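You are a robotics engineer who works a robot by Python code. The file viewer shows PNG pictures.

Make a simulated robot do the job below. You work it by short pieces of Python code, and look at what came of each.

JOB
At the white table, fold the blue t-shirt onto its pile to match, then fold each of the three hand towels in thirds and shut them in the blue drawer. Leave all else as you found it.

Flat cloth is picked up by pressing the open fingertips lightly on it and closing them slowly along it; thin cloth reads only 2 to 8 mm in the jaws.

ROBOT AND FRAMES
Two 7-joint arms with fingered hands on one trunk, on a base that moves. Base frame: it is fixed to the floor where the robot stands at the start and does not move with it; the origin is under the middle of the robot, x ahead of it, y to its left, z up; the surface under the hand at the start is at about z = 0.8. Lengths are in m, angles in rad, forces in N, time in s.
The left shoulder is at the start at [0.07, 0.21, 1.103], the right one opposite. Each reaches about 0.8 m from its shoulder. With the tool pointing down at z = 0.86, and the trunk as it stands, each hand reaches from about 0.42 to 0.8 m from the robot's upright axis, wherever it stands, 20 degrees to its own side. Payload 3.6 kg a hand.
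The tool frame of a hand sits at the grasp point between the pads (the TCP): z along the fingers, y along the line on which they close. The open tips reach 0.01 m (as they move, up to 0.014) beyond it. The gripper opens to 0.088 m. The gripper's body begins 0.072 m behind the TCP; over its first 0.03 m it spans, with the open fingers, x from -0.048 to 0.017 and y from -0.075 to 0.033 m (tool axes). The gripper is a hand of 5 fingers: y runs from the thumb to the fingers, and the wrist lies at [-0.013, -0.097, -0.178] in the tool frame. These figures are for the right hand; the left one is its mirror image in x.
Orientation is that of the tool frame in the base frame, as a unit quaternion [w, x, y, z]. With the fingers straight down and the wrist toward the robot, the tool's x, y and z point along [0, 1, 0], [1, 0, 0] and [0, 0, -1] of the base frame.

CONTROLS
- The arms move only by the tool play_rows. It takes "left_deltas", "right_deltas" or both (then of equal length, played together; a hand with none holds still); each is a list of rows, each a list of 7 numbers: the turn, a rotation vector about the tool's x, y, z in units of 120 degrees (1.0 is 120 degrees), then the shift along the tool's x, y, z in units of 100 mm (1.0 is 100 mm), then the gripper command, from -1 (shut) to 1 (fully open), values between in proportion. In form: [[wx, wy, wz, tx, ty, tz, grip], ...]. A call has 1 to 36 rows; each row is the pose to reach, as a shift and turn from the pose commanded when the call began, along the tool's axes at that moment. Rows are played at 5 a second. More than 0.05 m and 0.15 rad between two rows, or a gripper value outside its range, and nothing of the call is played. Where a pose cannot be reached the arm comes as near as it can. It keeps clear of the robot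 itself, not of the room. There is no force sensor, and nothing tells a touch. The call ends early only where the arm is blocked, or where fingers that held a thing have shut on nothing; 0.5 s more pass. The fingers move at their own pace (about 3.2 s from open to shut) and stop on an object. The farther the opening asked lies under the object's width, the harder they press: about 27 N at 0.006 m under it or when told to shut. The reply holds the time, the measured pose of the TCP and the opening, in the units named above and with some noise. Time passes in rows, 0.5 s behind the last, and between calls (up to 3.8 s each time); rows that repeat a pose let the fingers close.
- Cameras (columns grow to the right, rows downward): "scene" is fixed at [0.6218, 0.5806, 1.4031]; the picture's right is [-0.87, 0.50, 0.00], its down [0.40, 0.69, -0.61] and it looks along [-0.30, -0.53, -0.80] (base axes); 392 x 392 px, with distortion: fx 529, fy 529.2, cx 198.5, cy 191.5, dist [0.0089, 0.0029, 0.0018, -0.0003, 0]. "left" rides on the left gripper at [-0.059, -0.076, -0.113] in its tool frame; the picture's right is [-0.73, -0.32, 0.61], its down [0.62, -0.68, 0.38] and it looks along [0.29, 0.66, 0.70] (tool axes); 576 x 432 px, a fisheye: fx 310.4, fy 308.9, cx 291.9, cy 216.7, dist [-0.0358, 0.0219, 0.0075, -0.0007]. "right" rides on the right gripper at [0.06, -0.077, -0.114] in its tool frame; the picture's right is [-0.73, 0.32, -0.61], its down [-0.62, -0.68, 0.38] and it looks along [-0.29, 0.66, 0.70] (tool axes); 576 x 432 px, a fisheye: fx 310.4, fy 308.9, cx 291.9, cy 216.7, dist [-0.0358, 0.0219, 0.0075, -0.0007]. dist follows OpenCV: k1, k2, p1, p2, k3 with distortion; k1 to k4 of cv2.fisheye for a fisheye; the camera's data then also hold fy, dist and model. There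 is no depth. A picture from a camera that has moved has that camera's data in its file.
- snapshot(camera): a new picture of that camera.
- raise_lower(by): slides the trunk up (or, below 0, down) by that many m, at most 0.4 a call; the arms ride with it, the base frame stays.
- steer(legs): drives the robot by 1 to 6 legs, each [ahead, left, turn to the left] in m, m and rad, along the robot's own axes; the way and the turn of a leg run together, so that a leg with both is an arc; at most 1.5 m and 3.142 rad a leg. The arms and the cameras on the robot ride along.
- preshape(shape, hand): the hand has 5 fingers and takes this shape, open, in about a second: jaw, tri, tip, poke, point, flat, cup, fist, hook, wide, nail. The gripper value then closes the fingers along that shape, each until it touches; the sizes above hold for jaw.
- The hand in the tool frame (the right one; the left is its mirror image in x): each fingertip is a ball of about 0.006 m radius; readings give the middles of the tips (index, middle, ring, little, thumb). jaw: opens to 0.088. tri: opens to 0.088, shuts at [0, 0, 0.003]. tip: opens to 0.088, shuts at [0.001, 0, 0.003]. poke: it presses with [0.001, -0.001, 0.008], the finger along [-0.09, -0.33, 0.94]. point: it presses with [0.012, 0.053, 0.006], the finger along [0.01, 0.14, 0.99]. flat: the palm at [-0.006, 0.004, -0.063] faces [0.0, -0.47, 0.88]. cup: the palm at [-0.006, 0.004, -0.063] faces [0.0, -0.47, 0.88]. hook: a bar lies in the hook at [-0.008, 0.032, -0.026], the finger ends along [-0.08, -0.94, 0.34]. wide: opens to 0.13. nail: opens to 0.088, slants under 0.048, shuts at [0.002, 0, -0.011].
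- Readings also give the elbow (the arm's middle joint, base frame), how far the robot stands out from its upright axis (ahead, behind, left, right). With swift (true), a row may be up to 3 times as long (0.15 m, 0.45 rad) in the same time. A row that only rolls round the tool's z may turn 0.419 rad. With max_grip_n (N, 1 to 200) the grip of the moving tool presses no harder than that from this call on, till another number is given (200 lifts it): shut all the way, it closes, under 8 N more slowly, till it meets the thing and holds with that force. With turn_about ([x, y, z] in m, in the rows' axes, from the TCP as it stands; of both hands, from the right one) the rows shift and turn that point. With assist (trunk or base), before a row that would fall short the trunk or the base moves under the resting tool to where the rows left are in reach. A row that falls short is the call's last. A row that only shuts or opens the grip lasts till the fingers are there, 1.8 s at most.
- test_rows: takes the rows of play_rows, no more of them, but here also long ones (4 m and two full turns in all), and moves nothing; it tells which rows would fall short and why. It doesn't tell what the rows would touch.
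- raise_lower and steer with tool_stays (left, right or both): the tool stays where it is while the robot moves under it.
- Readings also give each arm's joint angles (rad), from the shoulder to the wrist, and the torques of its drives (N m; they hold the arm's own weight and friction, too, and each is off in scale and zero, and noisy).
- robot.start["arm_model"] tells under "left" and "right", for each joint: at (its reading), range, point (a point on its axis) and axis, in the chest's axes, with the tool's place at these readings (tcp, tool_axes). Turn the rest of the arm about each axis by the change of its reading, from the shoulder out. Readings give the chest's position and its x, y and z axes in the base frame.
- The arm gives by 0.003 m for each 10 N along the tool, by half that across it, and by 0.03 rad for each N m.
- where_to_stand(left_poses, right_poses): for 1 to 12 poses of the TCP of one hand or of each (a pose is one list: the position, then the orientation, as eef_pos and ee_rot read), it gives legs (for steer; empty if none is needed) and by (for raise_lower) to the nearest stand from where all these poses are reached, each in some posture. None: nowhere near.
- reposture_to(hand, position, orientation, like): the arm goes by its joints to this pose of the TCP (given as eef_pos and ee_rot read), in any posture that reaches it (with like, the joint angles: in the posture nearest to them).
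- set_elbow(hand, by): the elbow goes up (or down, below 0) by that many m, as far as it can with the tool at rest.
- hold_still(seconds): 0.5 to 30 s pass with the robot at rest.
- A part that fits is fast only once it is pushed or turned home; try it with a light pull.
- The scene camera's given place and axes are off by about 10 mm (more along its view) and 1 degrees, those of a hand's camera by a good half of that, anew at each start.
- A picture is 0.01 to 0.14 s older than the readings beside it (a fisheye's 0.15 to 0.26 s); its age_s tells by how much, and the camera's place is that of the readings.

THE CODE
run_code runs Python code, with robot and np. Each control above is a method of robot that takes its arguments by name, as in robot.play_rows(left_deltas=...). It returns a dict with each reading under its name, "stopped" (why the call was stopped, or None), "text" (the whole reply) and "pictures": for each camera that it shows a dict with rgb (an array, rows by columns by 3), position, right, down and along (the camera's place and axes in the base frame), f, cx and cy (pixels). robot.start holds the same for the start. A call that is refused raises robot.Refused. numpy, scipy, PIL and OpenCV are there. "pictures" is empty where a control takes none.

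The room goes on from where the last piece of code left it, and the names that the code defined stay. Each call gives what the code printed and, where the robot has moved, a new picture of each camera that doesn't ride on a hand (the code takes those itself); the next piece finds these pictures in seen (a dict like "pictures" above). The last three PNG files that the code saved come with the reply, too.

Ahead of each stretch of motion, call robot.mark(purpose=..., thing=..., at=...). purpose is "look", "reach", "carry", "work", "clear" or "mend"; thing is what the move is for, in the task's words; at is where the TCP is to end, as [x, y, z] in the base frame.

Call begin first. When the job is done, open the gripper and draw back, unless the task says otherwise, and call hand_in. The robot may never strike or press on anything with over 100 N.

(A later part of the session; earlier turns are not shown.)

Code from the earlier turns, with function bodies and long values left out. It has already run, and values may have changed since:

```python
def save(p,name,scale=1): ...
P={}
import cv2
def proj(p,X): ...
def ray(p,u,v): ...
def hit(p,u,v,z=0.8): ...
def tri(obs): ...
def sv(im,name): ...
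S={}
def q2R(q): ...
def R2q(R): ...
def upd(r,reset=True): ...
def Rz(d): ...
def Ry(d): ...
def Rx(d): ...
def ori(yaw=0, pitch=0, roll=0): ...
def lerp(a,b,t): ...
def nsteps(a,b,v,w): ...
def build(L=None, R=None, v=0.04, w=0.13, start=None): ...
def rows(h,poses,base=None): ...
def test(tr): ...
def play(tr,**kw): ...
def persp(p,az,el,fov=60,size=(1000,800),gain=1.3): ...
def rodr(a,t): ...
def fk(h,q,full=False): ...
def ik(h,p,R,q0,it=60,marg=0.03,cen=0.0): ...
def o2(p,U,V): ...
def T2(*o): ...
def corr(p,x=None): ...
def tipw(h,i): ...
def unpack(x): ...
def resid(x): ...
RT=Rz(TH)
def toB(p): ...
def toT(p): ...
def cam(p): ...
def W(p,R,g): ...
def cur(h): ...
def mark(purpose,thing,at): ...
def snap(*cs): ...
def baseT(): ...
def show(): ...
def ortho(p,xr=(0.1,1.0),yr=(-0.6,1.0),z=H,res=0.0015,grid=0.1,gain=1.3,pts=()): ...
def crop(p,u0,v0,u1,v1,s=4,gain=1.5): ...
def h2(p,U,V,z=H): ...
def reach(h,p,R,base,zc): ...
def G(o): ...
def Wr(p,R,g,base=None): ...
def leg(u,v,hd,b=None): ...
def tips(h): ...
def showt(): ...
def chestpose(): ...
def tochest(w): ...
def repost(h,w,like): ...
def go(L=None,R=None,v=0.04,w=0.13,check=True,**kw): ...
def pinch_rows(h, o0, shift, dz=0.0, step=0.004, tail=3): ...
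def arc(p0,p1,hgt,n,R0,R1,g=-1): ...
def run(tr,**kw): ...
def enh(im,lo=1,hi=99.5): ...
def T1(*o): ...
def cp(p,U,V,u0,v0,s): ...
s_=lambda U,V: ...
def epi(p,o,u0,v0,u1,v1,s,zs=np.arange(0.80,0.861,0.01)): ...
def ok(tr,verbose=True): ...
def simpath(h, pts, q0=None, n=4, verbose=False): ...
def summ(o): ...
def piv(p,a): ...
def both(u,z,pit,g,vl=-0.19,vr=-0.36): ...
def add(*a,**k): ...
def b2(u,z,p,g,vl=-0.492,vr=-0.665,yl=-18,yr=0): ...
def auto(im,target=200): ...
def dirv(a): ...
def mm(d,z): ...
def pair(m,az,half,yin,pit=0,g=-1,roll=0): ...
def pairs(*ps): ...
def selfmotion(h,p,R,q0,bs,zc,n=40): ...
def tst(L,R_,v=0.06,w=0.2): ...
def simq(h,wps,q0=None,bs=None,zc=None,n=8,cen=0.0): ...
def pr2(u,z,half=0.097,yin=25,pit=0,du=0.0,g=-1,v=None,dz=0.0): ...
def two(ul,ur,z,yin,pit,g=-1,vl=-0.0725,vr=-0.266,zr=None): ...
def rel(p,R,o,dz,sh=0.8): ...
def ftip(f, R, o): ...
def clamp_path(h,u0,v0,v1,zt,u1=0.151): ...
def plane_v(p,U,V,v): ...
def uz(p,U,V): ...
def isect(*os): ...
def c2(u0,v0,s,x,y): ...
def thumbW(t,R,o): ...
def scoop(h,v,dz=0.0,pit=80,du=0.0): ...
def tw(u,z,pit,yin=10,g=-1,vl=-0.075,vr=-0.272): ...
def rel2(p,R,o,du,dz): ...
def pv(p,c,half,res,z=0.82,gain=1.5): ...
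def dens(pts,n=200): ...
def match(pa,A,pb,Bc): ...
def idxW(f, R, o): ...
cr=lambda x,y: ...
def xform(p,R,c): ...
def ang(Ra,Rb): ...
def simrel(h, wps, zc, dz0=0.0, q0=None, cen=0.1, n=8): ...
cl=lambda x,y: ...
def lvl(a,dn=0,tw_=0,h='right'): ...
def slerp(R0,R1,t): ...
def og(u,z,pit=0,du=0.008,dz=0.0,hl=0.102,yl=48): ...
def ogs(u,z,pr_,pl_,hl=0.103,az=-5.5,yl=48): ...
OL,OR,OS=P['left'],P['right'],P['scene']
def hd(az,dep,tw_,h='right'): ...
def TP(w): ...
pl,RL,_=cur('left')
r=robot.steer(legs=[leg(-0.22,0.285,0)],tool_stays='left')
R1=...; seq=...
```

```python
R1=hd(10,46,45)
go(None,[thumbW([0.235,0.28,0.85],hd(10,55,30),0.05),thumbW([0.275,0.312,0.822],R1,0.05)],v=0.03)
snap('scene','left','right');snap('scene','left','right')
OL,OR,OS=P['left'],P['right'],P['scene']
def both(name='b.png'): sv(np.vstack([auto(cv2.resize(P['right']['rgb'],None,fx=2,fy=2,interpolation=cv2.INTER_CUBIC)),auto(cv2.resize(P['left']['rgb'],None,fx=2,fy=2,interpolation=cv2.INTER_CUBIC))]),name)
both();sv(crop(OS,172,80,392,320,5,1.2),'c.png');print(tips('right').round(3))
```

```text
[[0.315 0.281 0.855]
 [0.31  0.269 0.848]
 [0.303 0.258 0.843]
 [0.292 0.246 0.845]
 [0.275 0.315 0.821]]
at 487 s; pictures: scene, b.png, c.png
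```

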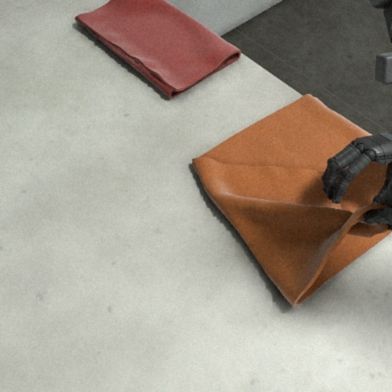

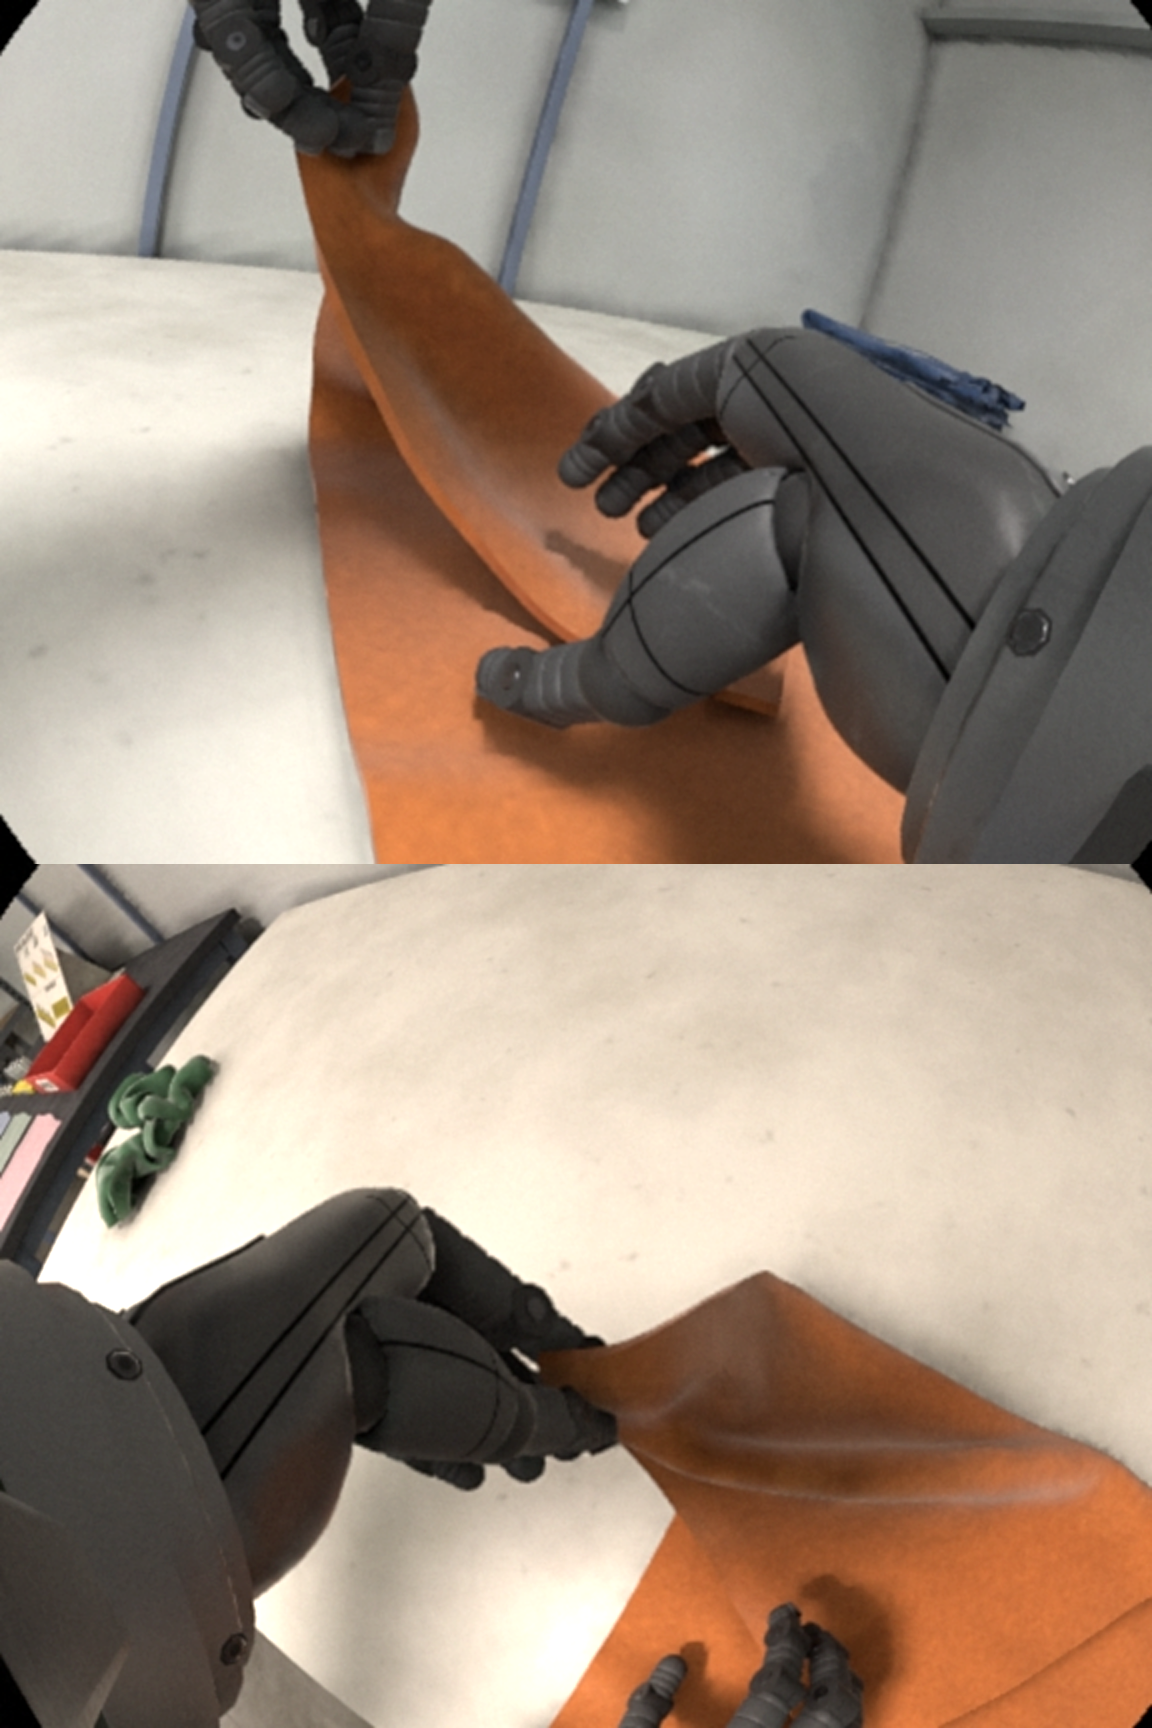

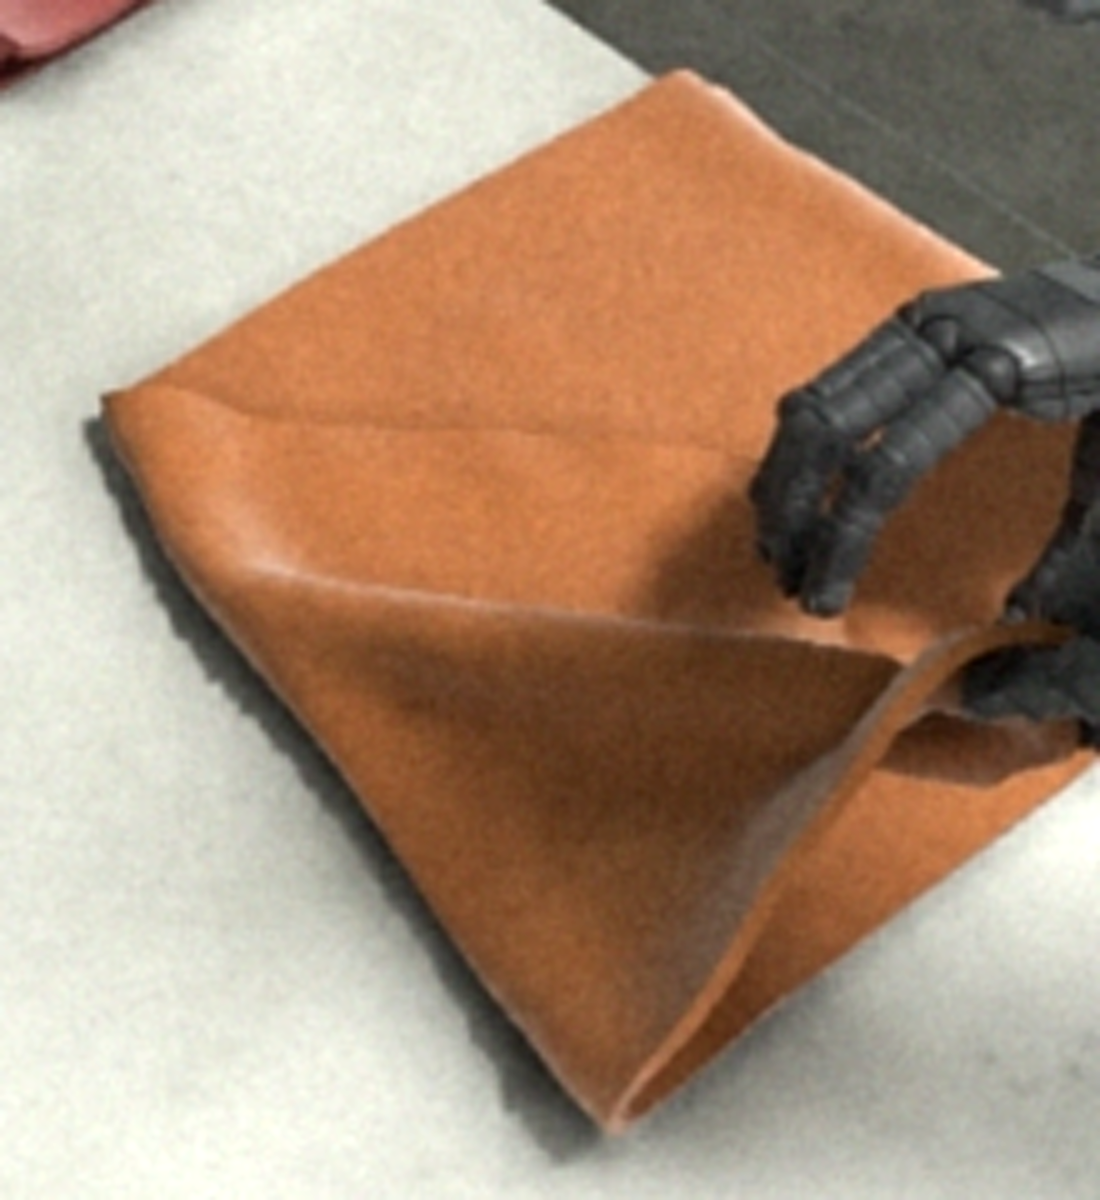

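```python
E_=match(OR,[(570,643),(530,610),(490,565),(450,520),(410,465),(375,400),(340,310)],OL,[(830,940),(795,863),(775,808),(748,765),(730,715),(700,680),(672,645),(635,590)])
print(h2(OR,775,712,0.806),h2(OR,530,618,0.804),h2(OR,480,605,0.804),h2(OR,420,570,0.804))
```

```text
[0.294 0.283 0.809] 0.0001
[0.303 0.293 0.815] 0.0002
[0.315 0.301 0.824] 0.0001
[0.325 0.311 0.833] 0.0001
[0.333 0.323 0.845] 0.0001
[0.341 0.333 0.861] 0.0001
[0.352 0.344 0.882] 0.0001
[0.25126895 0.2364632  0.806     ] [0.31282903 0.28533307 0.804     ] [0.32136565 0.29844037 0.804     ] [0.34136125 0.31156115 0.804     ]
at 487 s; pictures: none, as the robot has not moved
```

```python
go(None,[thumbW([0.305,0.318,0.8145],R1,0.05),thumbW([0.328,0.306,0.8145],R1,0.05),thumbW([0.33,0.285,0.817],R1,0.05),thumbW([0.318,0.26,0.821],hd(6,46,35),0.05)],v=0.012)
snap('scene','left','right');snap('scene','left','right')
OL,OR,OS=P['left'],P['right'],P['scene']
both();sv(crop(OS,172,80,392,320,5,1.2),'c.png');print(tips('right').round(3))
```

```text
[[0.36  0.233 0.858]
 [0.355 0.22  0.852]
 [0.348 0.209 0.849]
 [0.339 0.196 0.852]
 [0.318 0.261 0.82 ]]
at 490 s; pictures: scene, b.png, c.png
```

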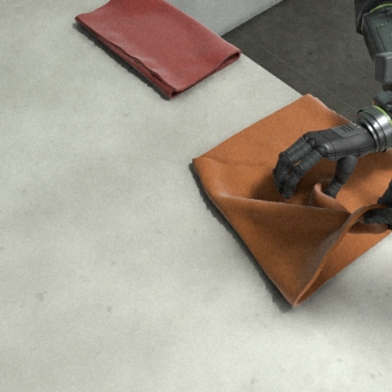

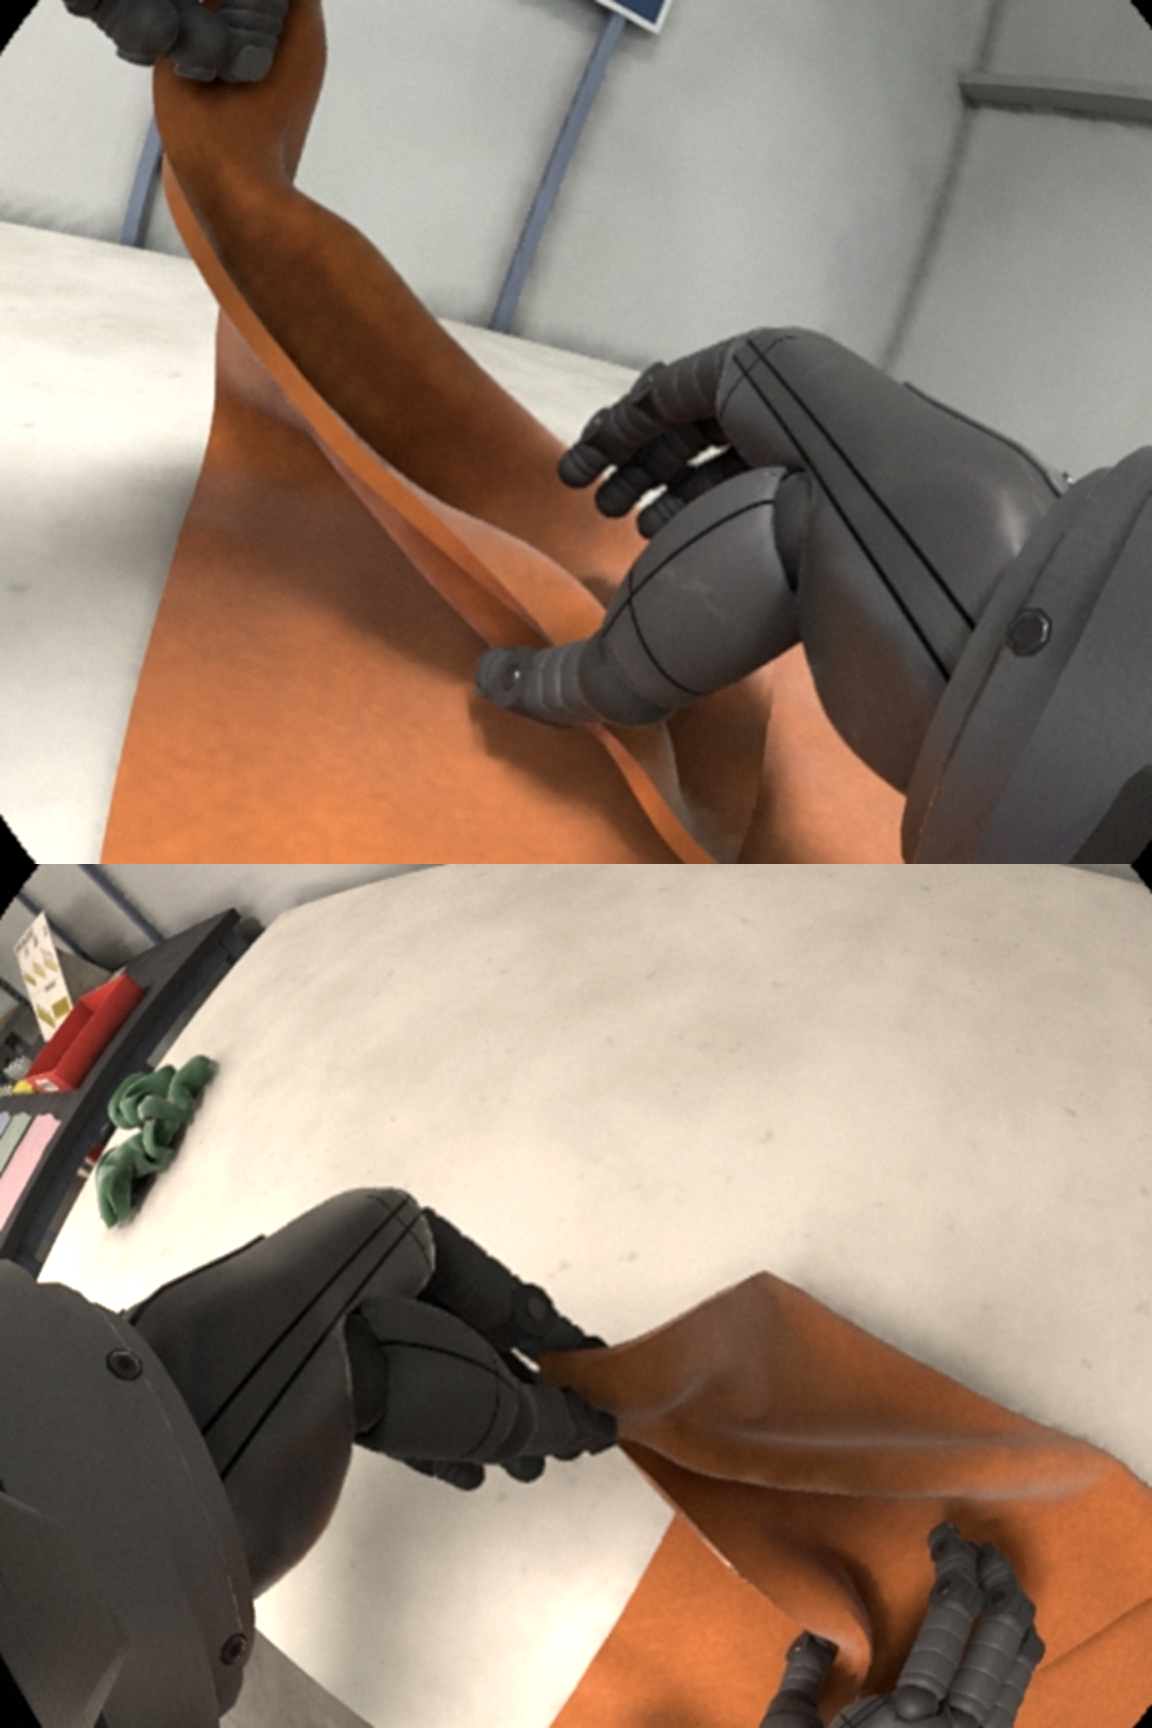

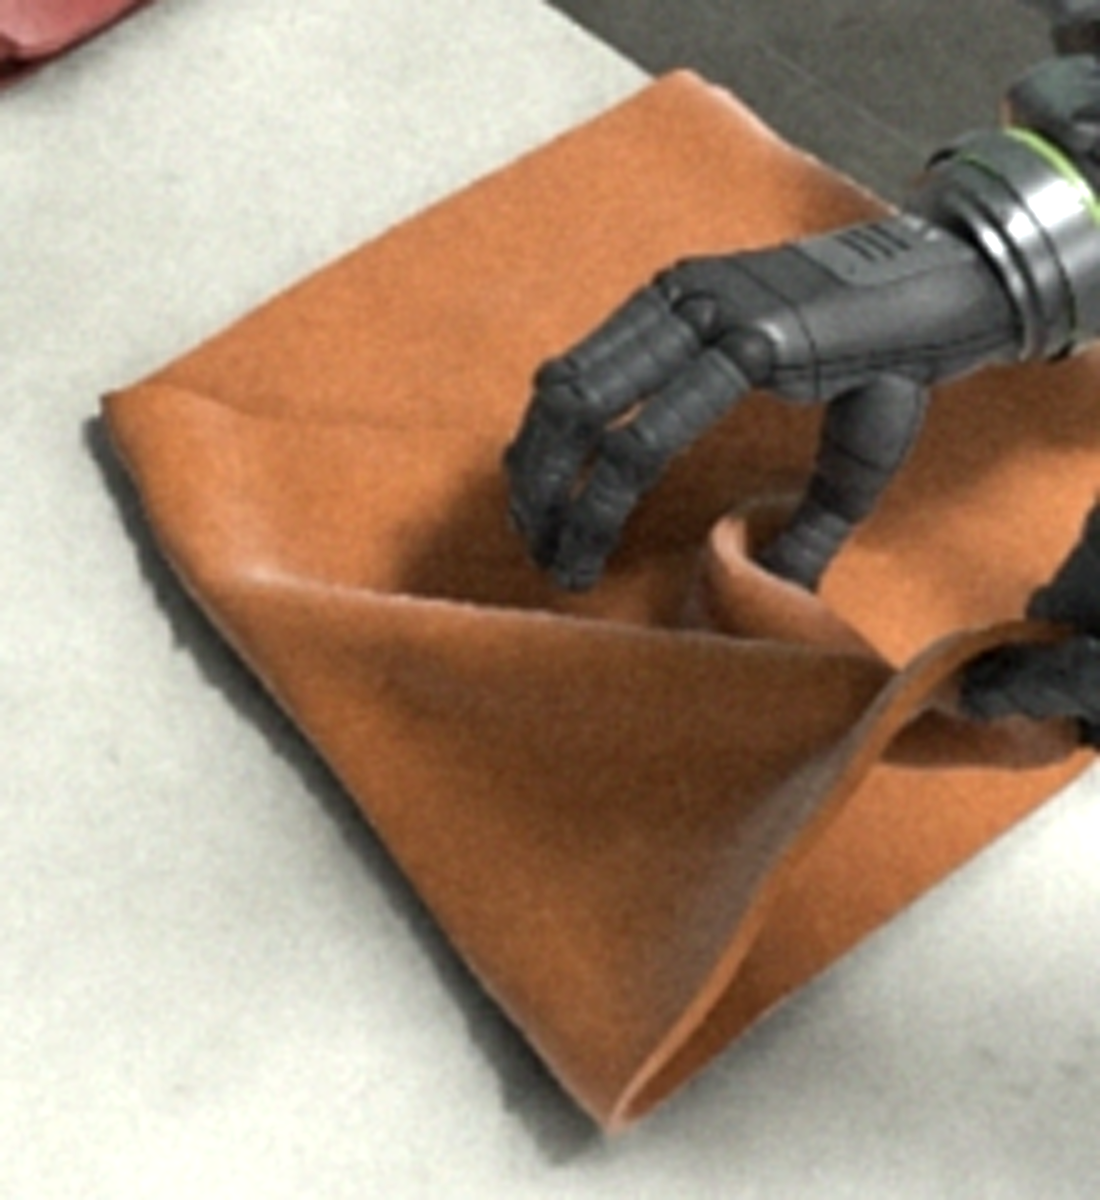

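```python
go(None,[thumbW([0.308,0.243,0.820],hd(3,46,28),0.05),thumbW([0.298,0.228,0.820],hd(0,46,22),0.05)],v=0.008)
snap('scene','left','right');snap('scene','left','right')
OL,OR,OS=P['left'],P['right'],P['scene']
both();sv(crop(OS,172,80,392,320,5,1.2),'c.png');print(tips('right').round(3))
```

```text
[[0.341 0.209 0.861]
 [0.337 0.196 0.857]
 [0.331 0.184 0.856]
 [0.322 0.171 0.861]
 [0.298 0.229 0.819]]
at 492 s; pictures: scene, b.png, c.png
```

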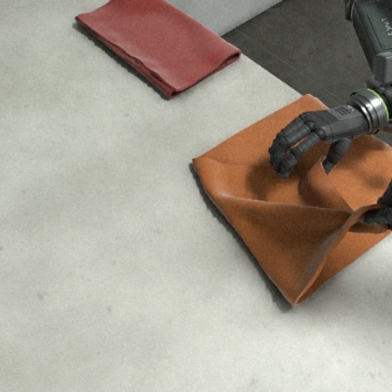

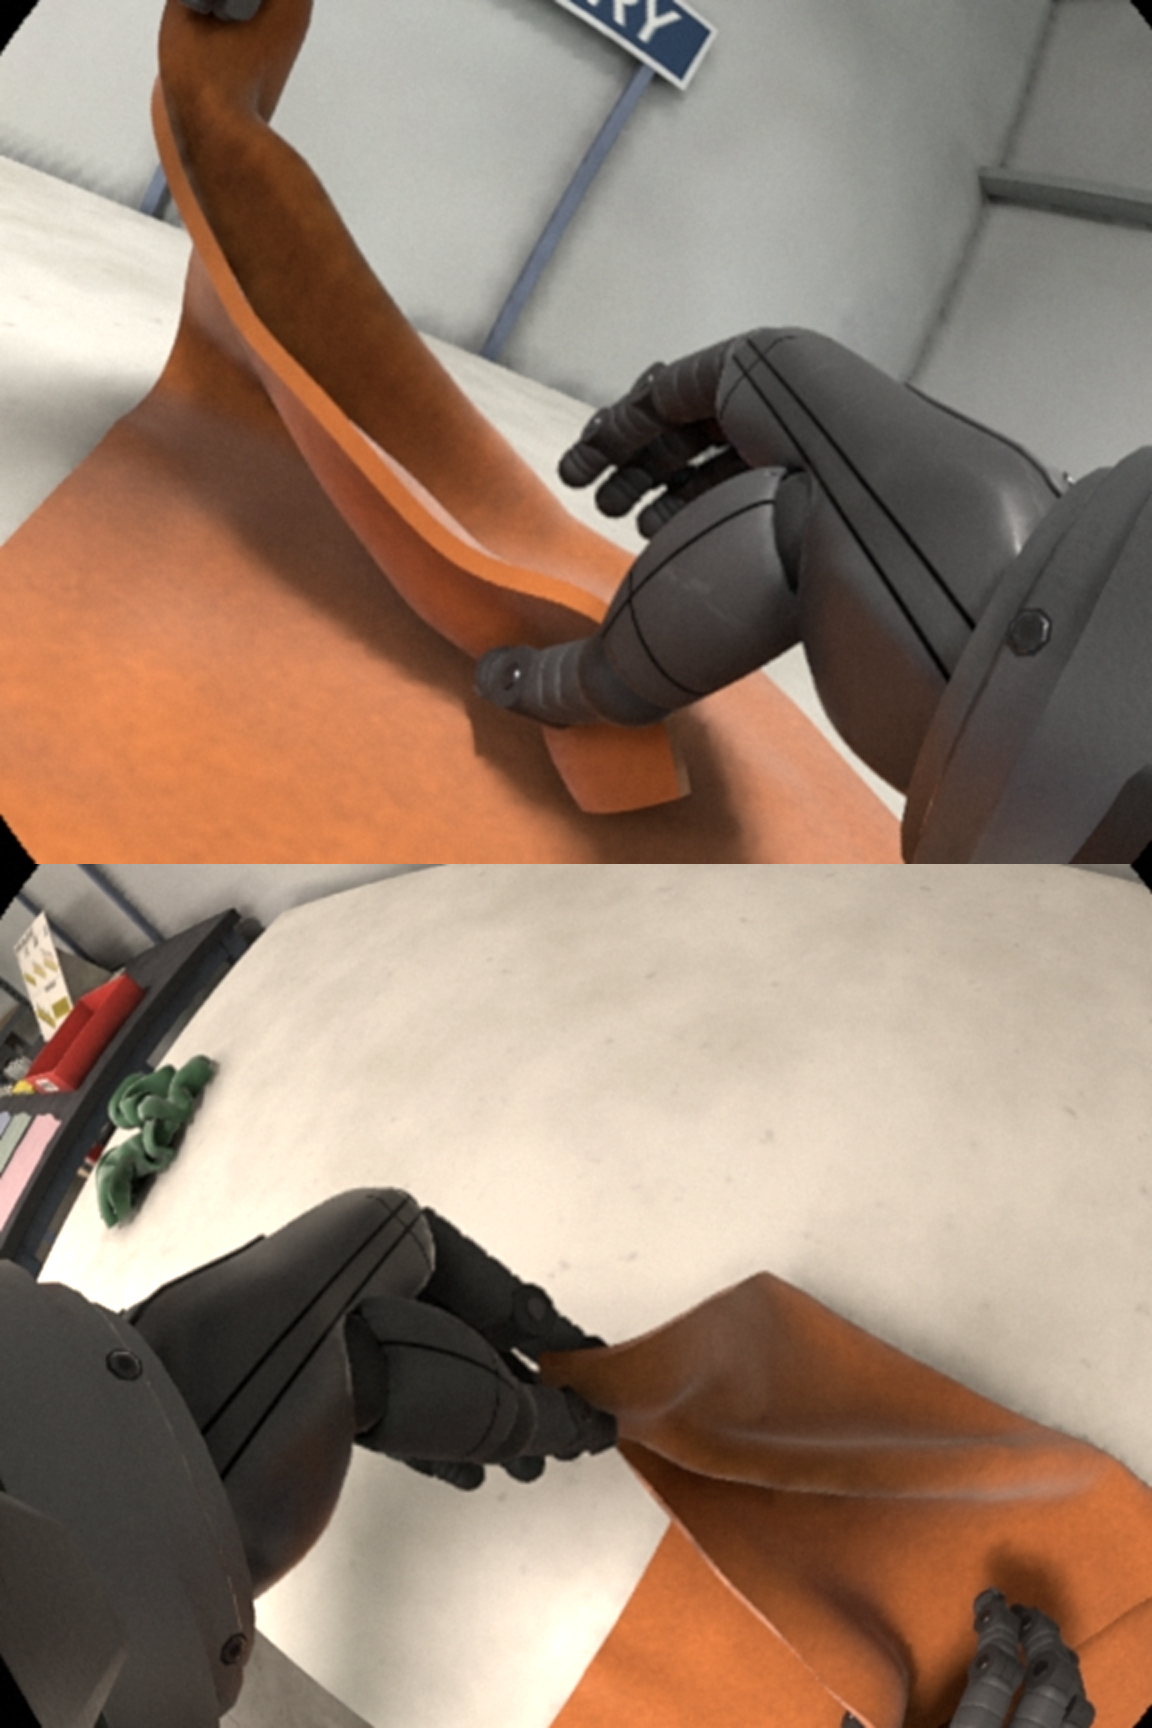

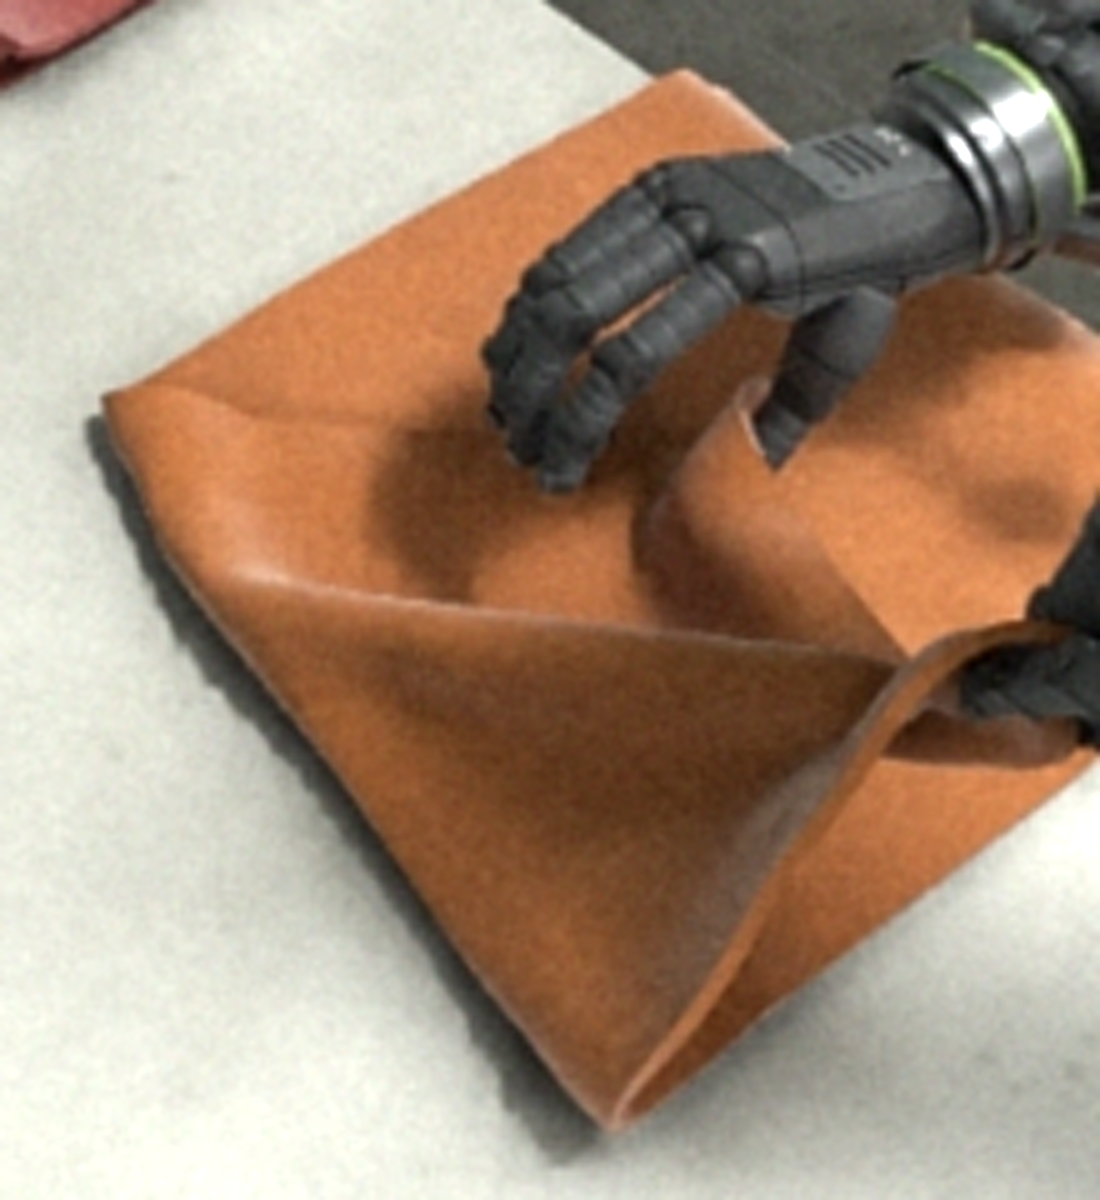

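```python
Rg=hd(0,46,22)
seq=[thumbW([0.298,0.228,0.820+0.004*min(1,i/6)],Rg,o) for i,o in enumerate([0.045,0.04,0.035,0.03,0.025,0.02,0.015,0.01,0,0,0])]
seq+=[thumbW([0.30,0.222,0.832],Rg,0),thumbW([0.305,0.208,0.848],hd(3,50,16),0),thumbW([0.31,0.19,0.865],hd(6,54,10),0)]
run({'right':seq},max_grip_n=15)
snap('scene','left','right');snap('scene','left','right')
OL,OR,OS=P['left'],P['right'],P['scene']
both();sv(crop(OS,172,80,392,320,5,1.2),'c.png');print(tips('right').round(3));show()
```

```text
Traceback (most recent call last):
  File "code218", line 4, in <module>
    run({'right':seq},max_grip_n=15)
    ~~~^^^^^^^^^^^^^^^^^^^^^^^^^^^^^
  File "code28", line 18, in run
    if not play(tr,**kw): raise RuntimeError('stopped')
           ~~~~^^^^^^^^^
  File "code4", line 40, in play
    r=robot.play_rows(**{h+'_deltas':rows(h,tr[h][i:i+36]) for h in tr},**kw)
Refused: row 13 steps farther than a row can; nothing moved
at 492 s; pictures: scene
```

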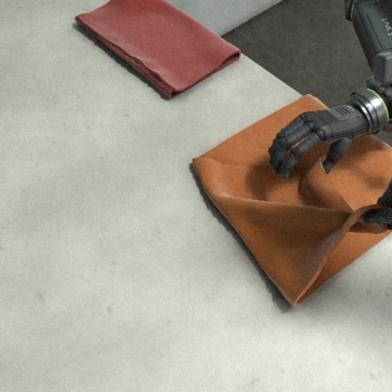

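```python
seq=seq[:11]+build(None,seq[11:],0.012,0.1,start={'right':seq[10]})['right']
run({'right':seq},max_grip_n=15)
snap('scene','left','right');snap('scene','left','right')
OL,OR,OS=P['left'],P['right'],P['scene']
both();sv(crop(OS,172,80,392,320,5,1.2),'c.png');print(tips('right').round(3));show()
```

```text
[[0.322 0.195 0.871]
 [0.321 0.18  0.868]
 [0.312 0.166 0.866]
 [0.307 0.153 0.875]
 [0.311 0.19  0.865]]
t 496.5 stopped None baseT [-0.222  0.281 -0.341] chest z 1.2143
left [0.3569 0.3491 0.9363] cmd [0.3569 0.3486 0.9364] angerr 0.000 open 0.0 q [1.751, 0.346, -2.112, 1.618, 1.185, -1.15, 2.384] elbow [0.15 0.57 1.25]
right [0.3142 0.1884 0.8713] cmd [0.3139 0.1892 0.8715] angerr 0.004 open 0.0 q [0.284, 0.503, -0.894, 1.918, -0.604, -1.026, 1.351] elbow [-0.05 -0.05  0.95]
at 497 s; pictures: scene, b.png, c.png
```

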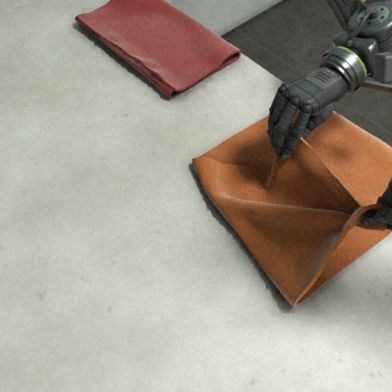

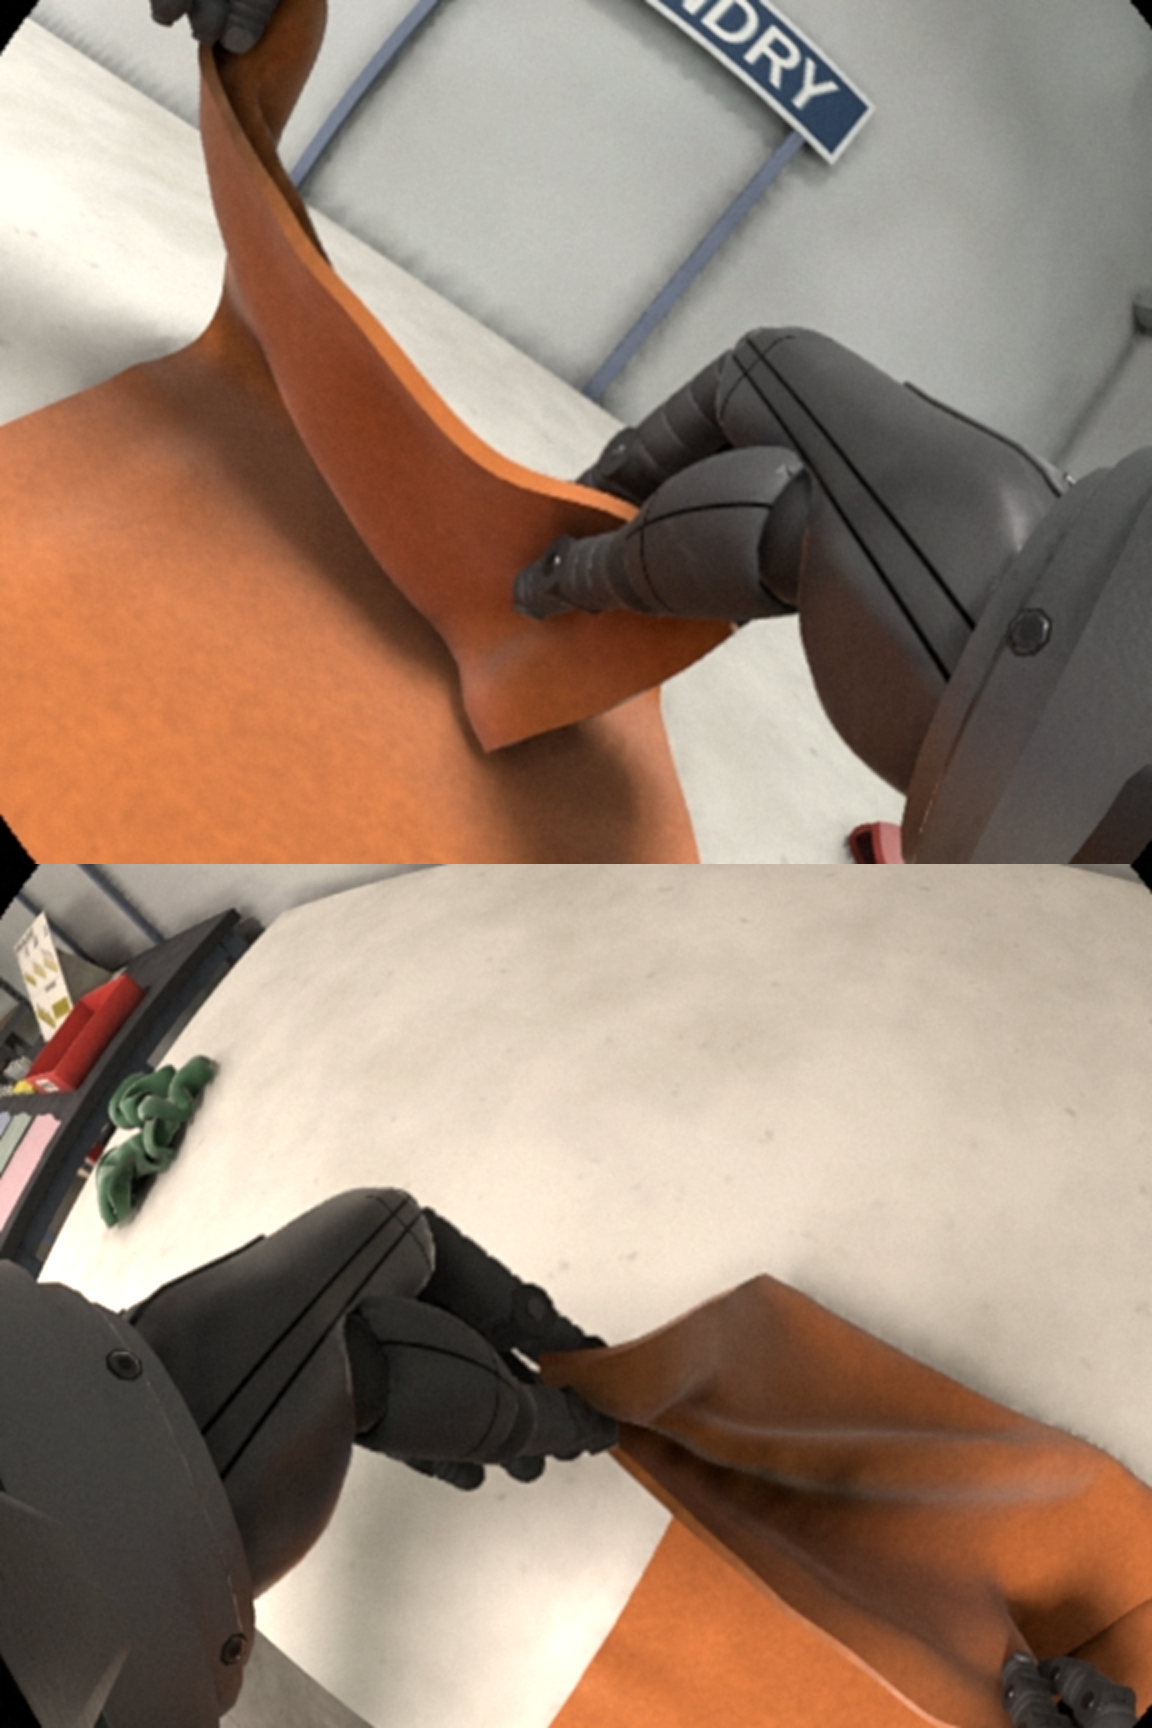

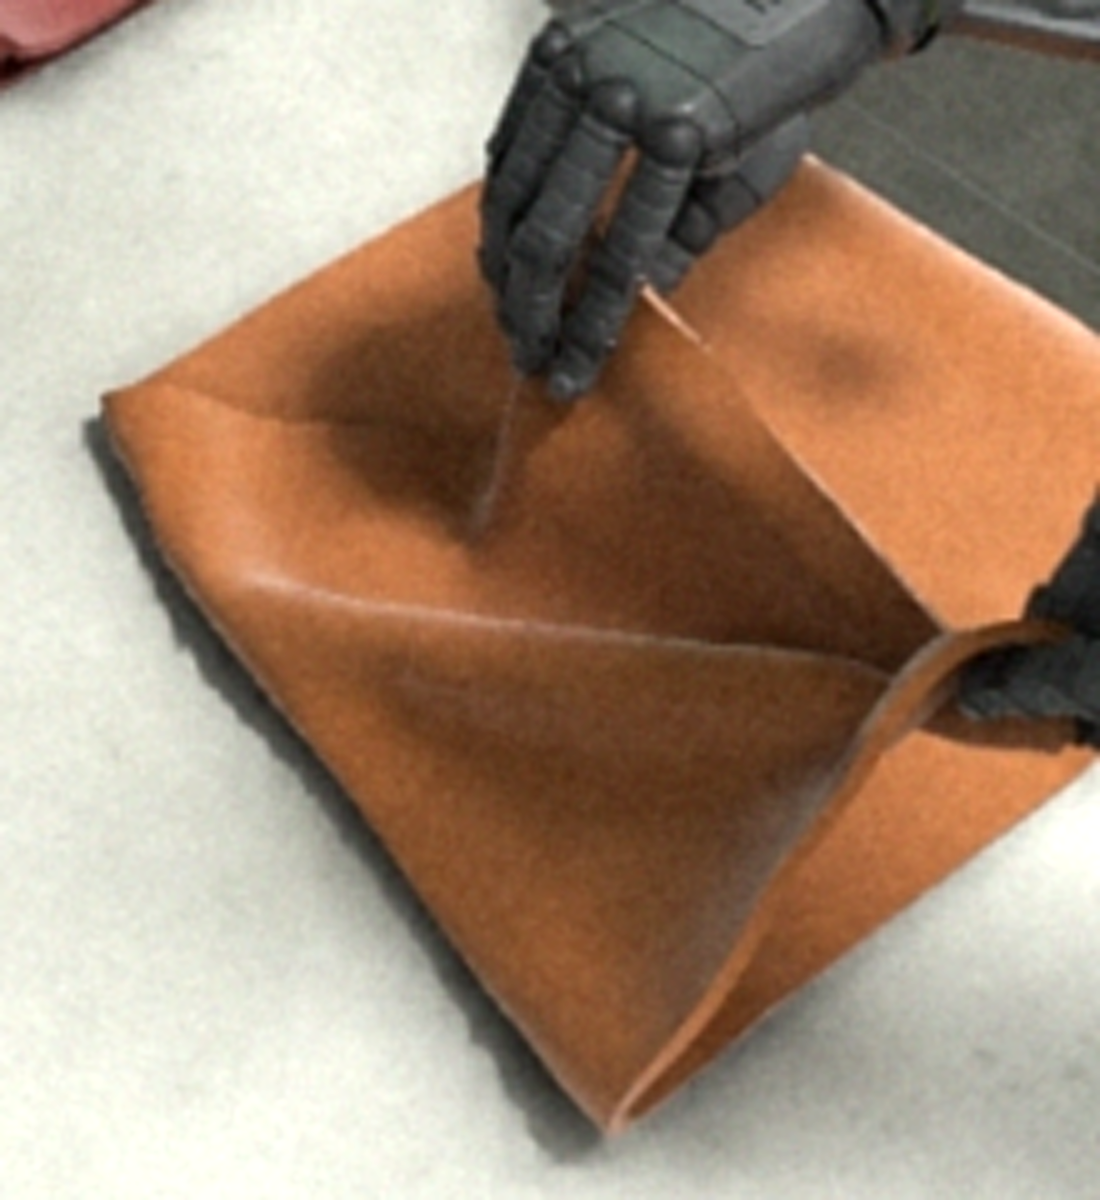

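```python
def og2(u,z,pr_,yl=48,dzl=0.0,dv=0.0):
    m=np.array([u,0.228+dv+np.tan(np.radians(-5.5))*(u-0.15),z]);n=dirv(84.5)
    return W(m+0.115*n+[0,0,dzl],ori(yl,-12,-15),-1),W(m-0.093*n,ori(10,pr_),-1)
mark('mend','orange hand towel: lay the far third again',[0.47,0.2,0.905])
ps=[(W([0.41,0.33,0.935],ori(48,-12,-15),-1),W([0.375,0.14,0.905],ori(10,27),-1)),og2(0.44,0.915,18,dzl=0.008),og2(0.475,0.90,14,dzl=0.008)]
go(*pairs(*ps),v=0.02)
snap('scene','left','right');snap('scene','left','right')
both();sv(ortho(P['scene'],(0.05,0.65),(-0.15,0.5),0.805,0.0008,0.05,1.2),'c.png')
```

```text
at 499 s; pictures: scene, b.png, c.png
```

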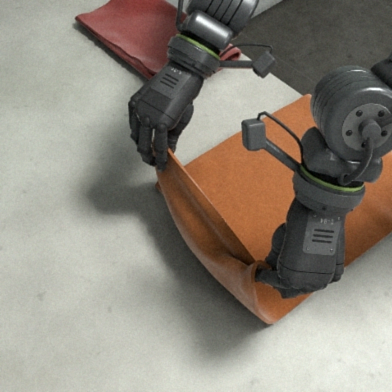

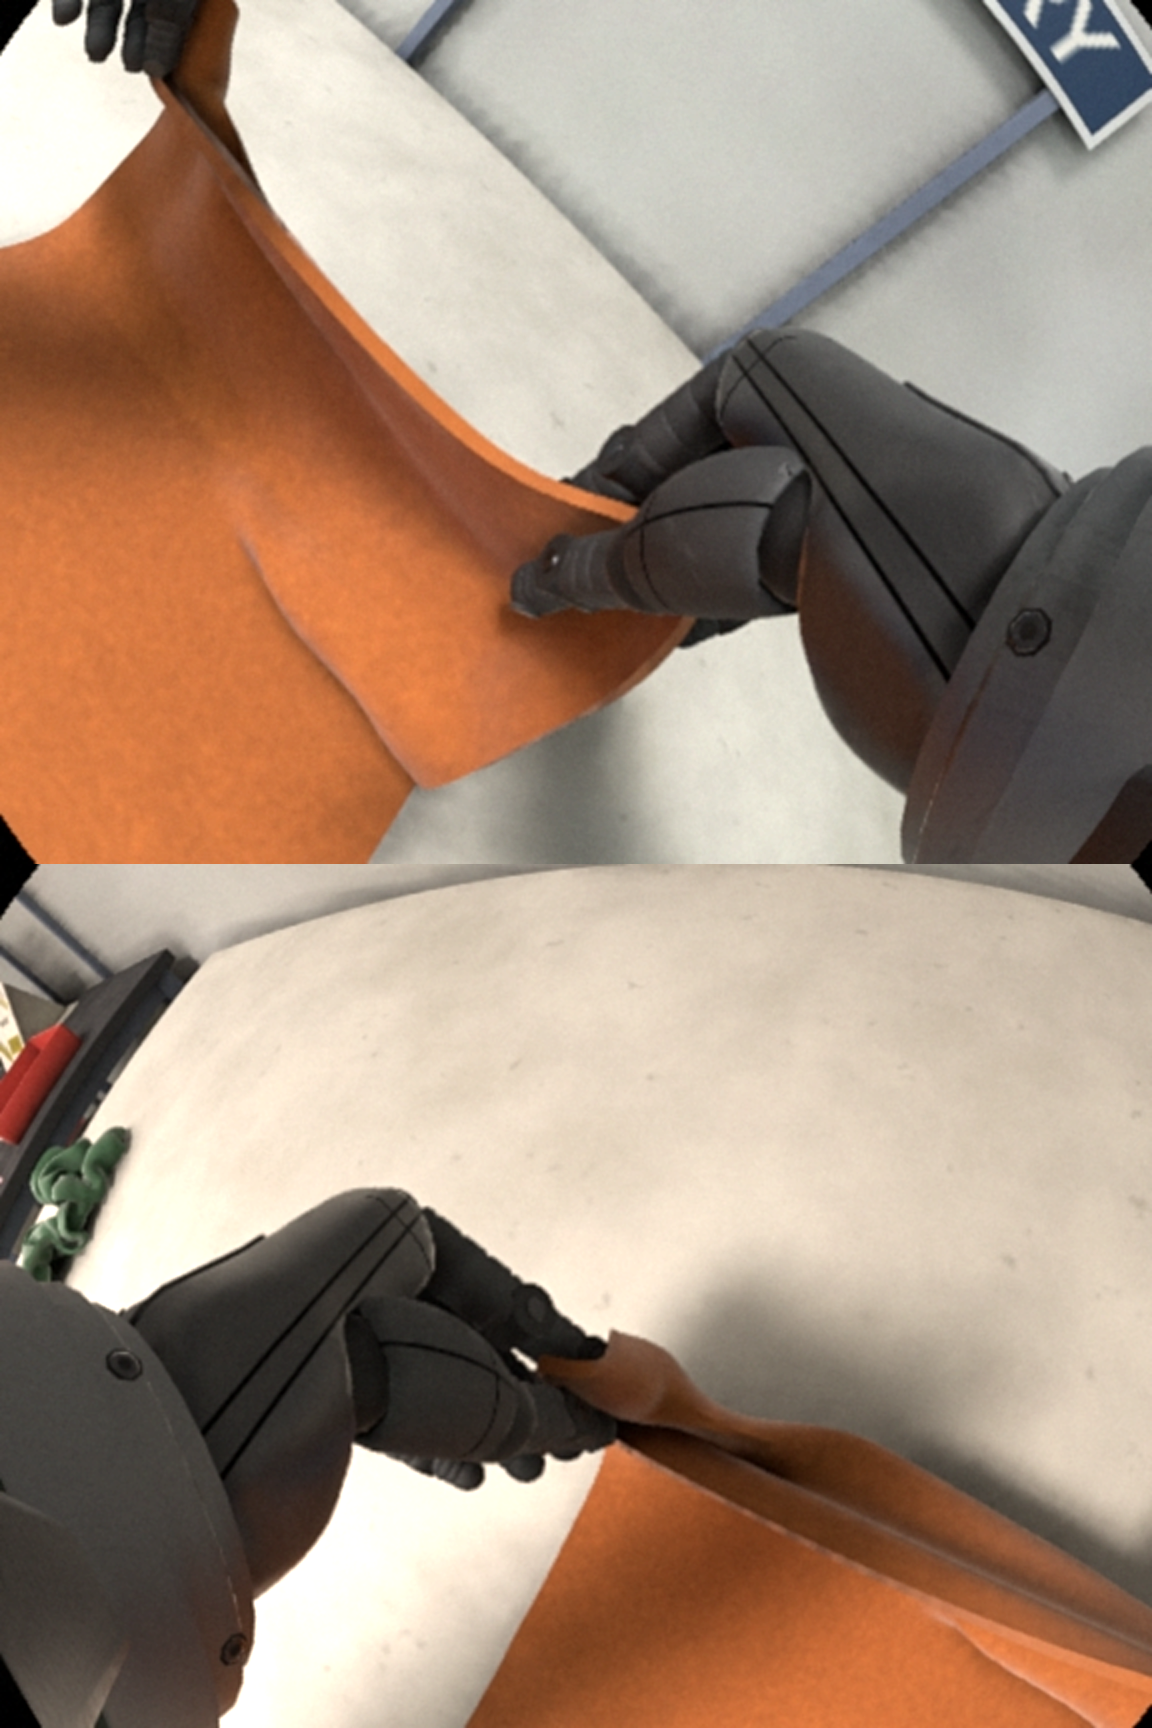

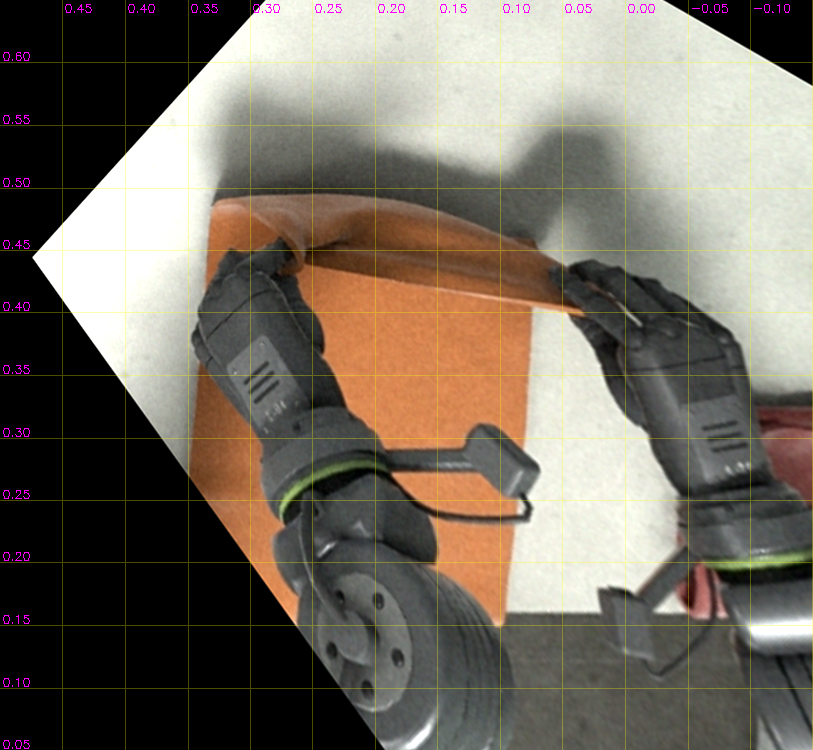

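```python
ps=[og2(0.43,0.908,16,dzl=0.005),og2(0.385,0.895,20,dzl=0.003),og2(0.345,0.867,26),og2(0.322,0.838,30)]
go(*pairs(*ps),v=0.018)
snap('scene','left','right');snap('scene','left','right')
both();sv(ortho(P['scene'],(0.05,0.65),(-0.15,0.5),0.805,0.0008,0.05,1.2),'c.png')
```

```text
at 502 s; pictures: scene, b.png, c.png
```

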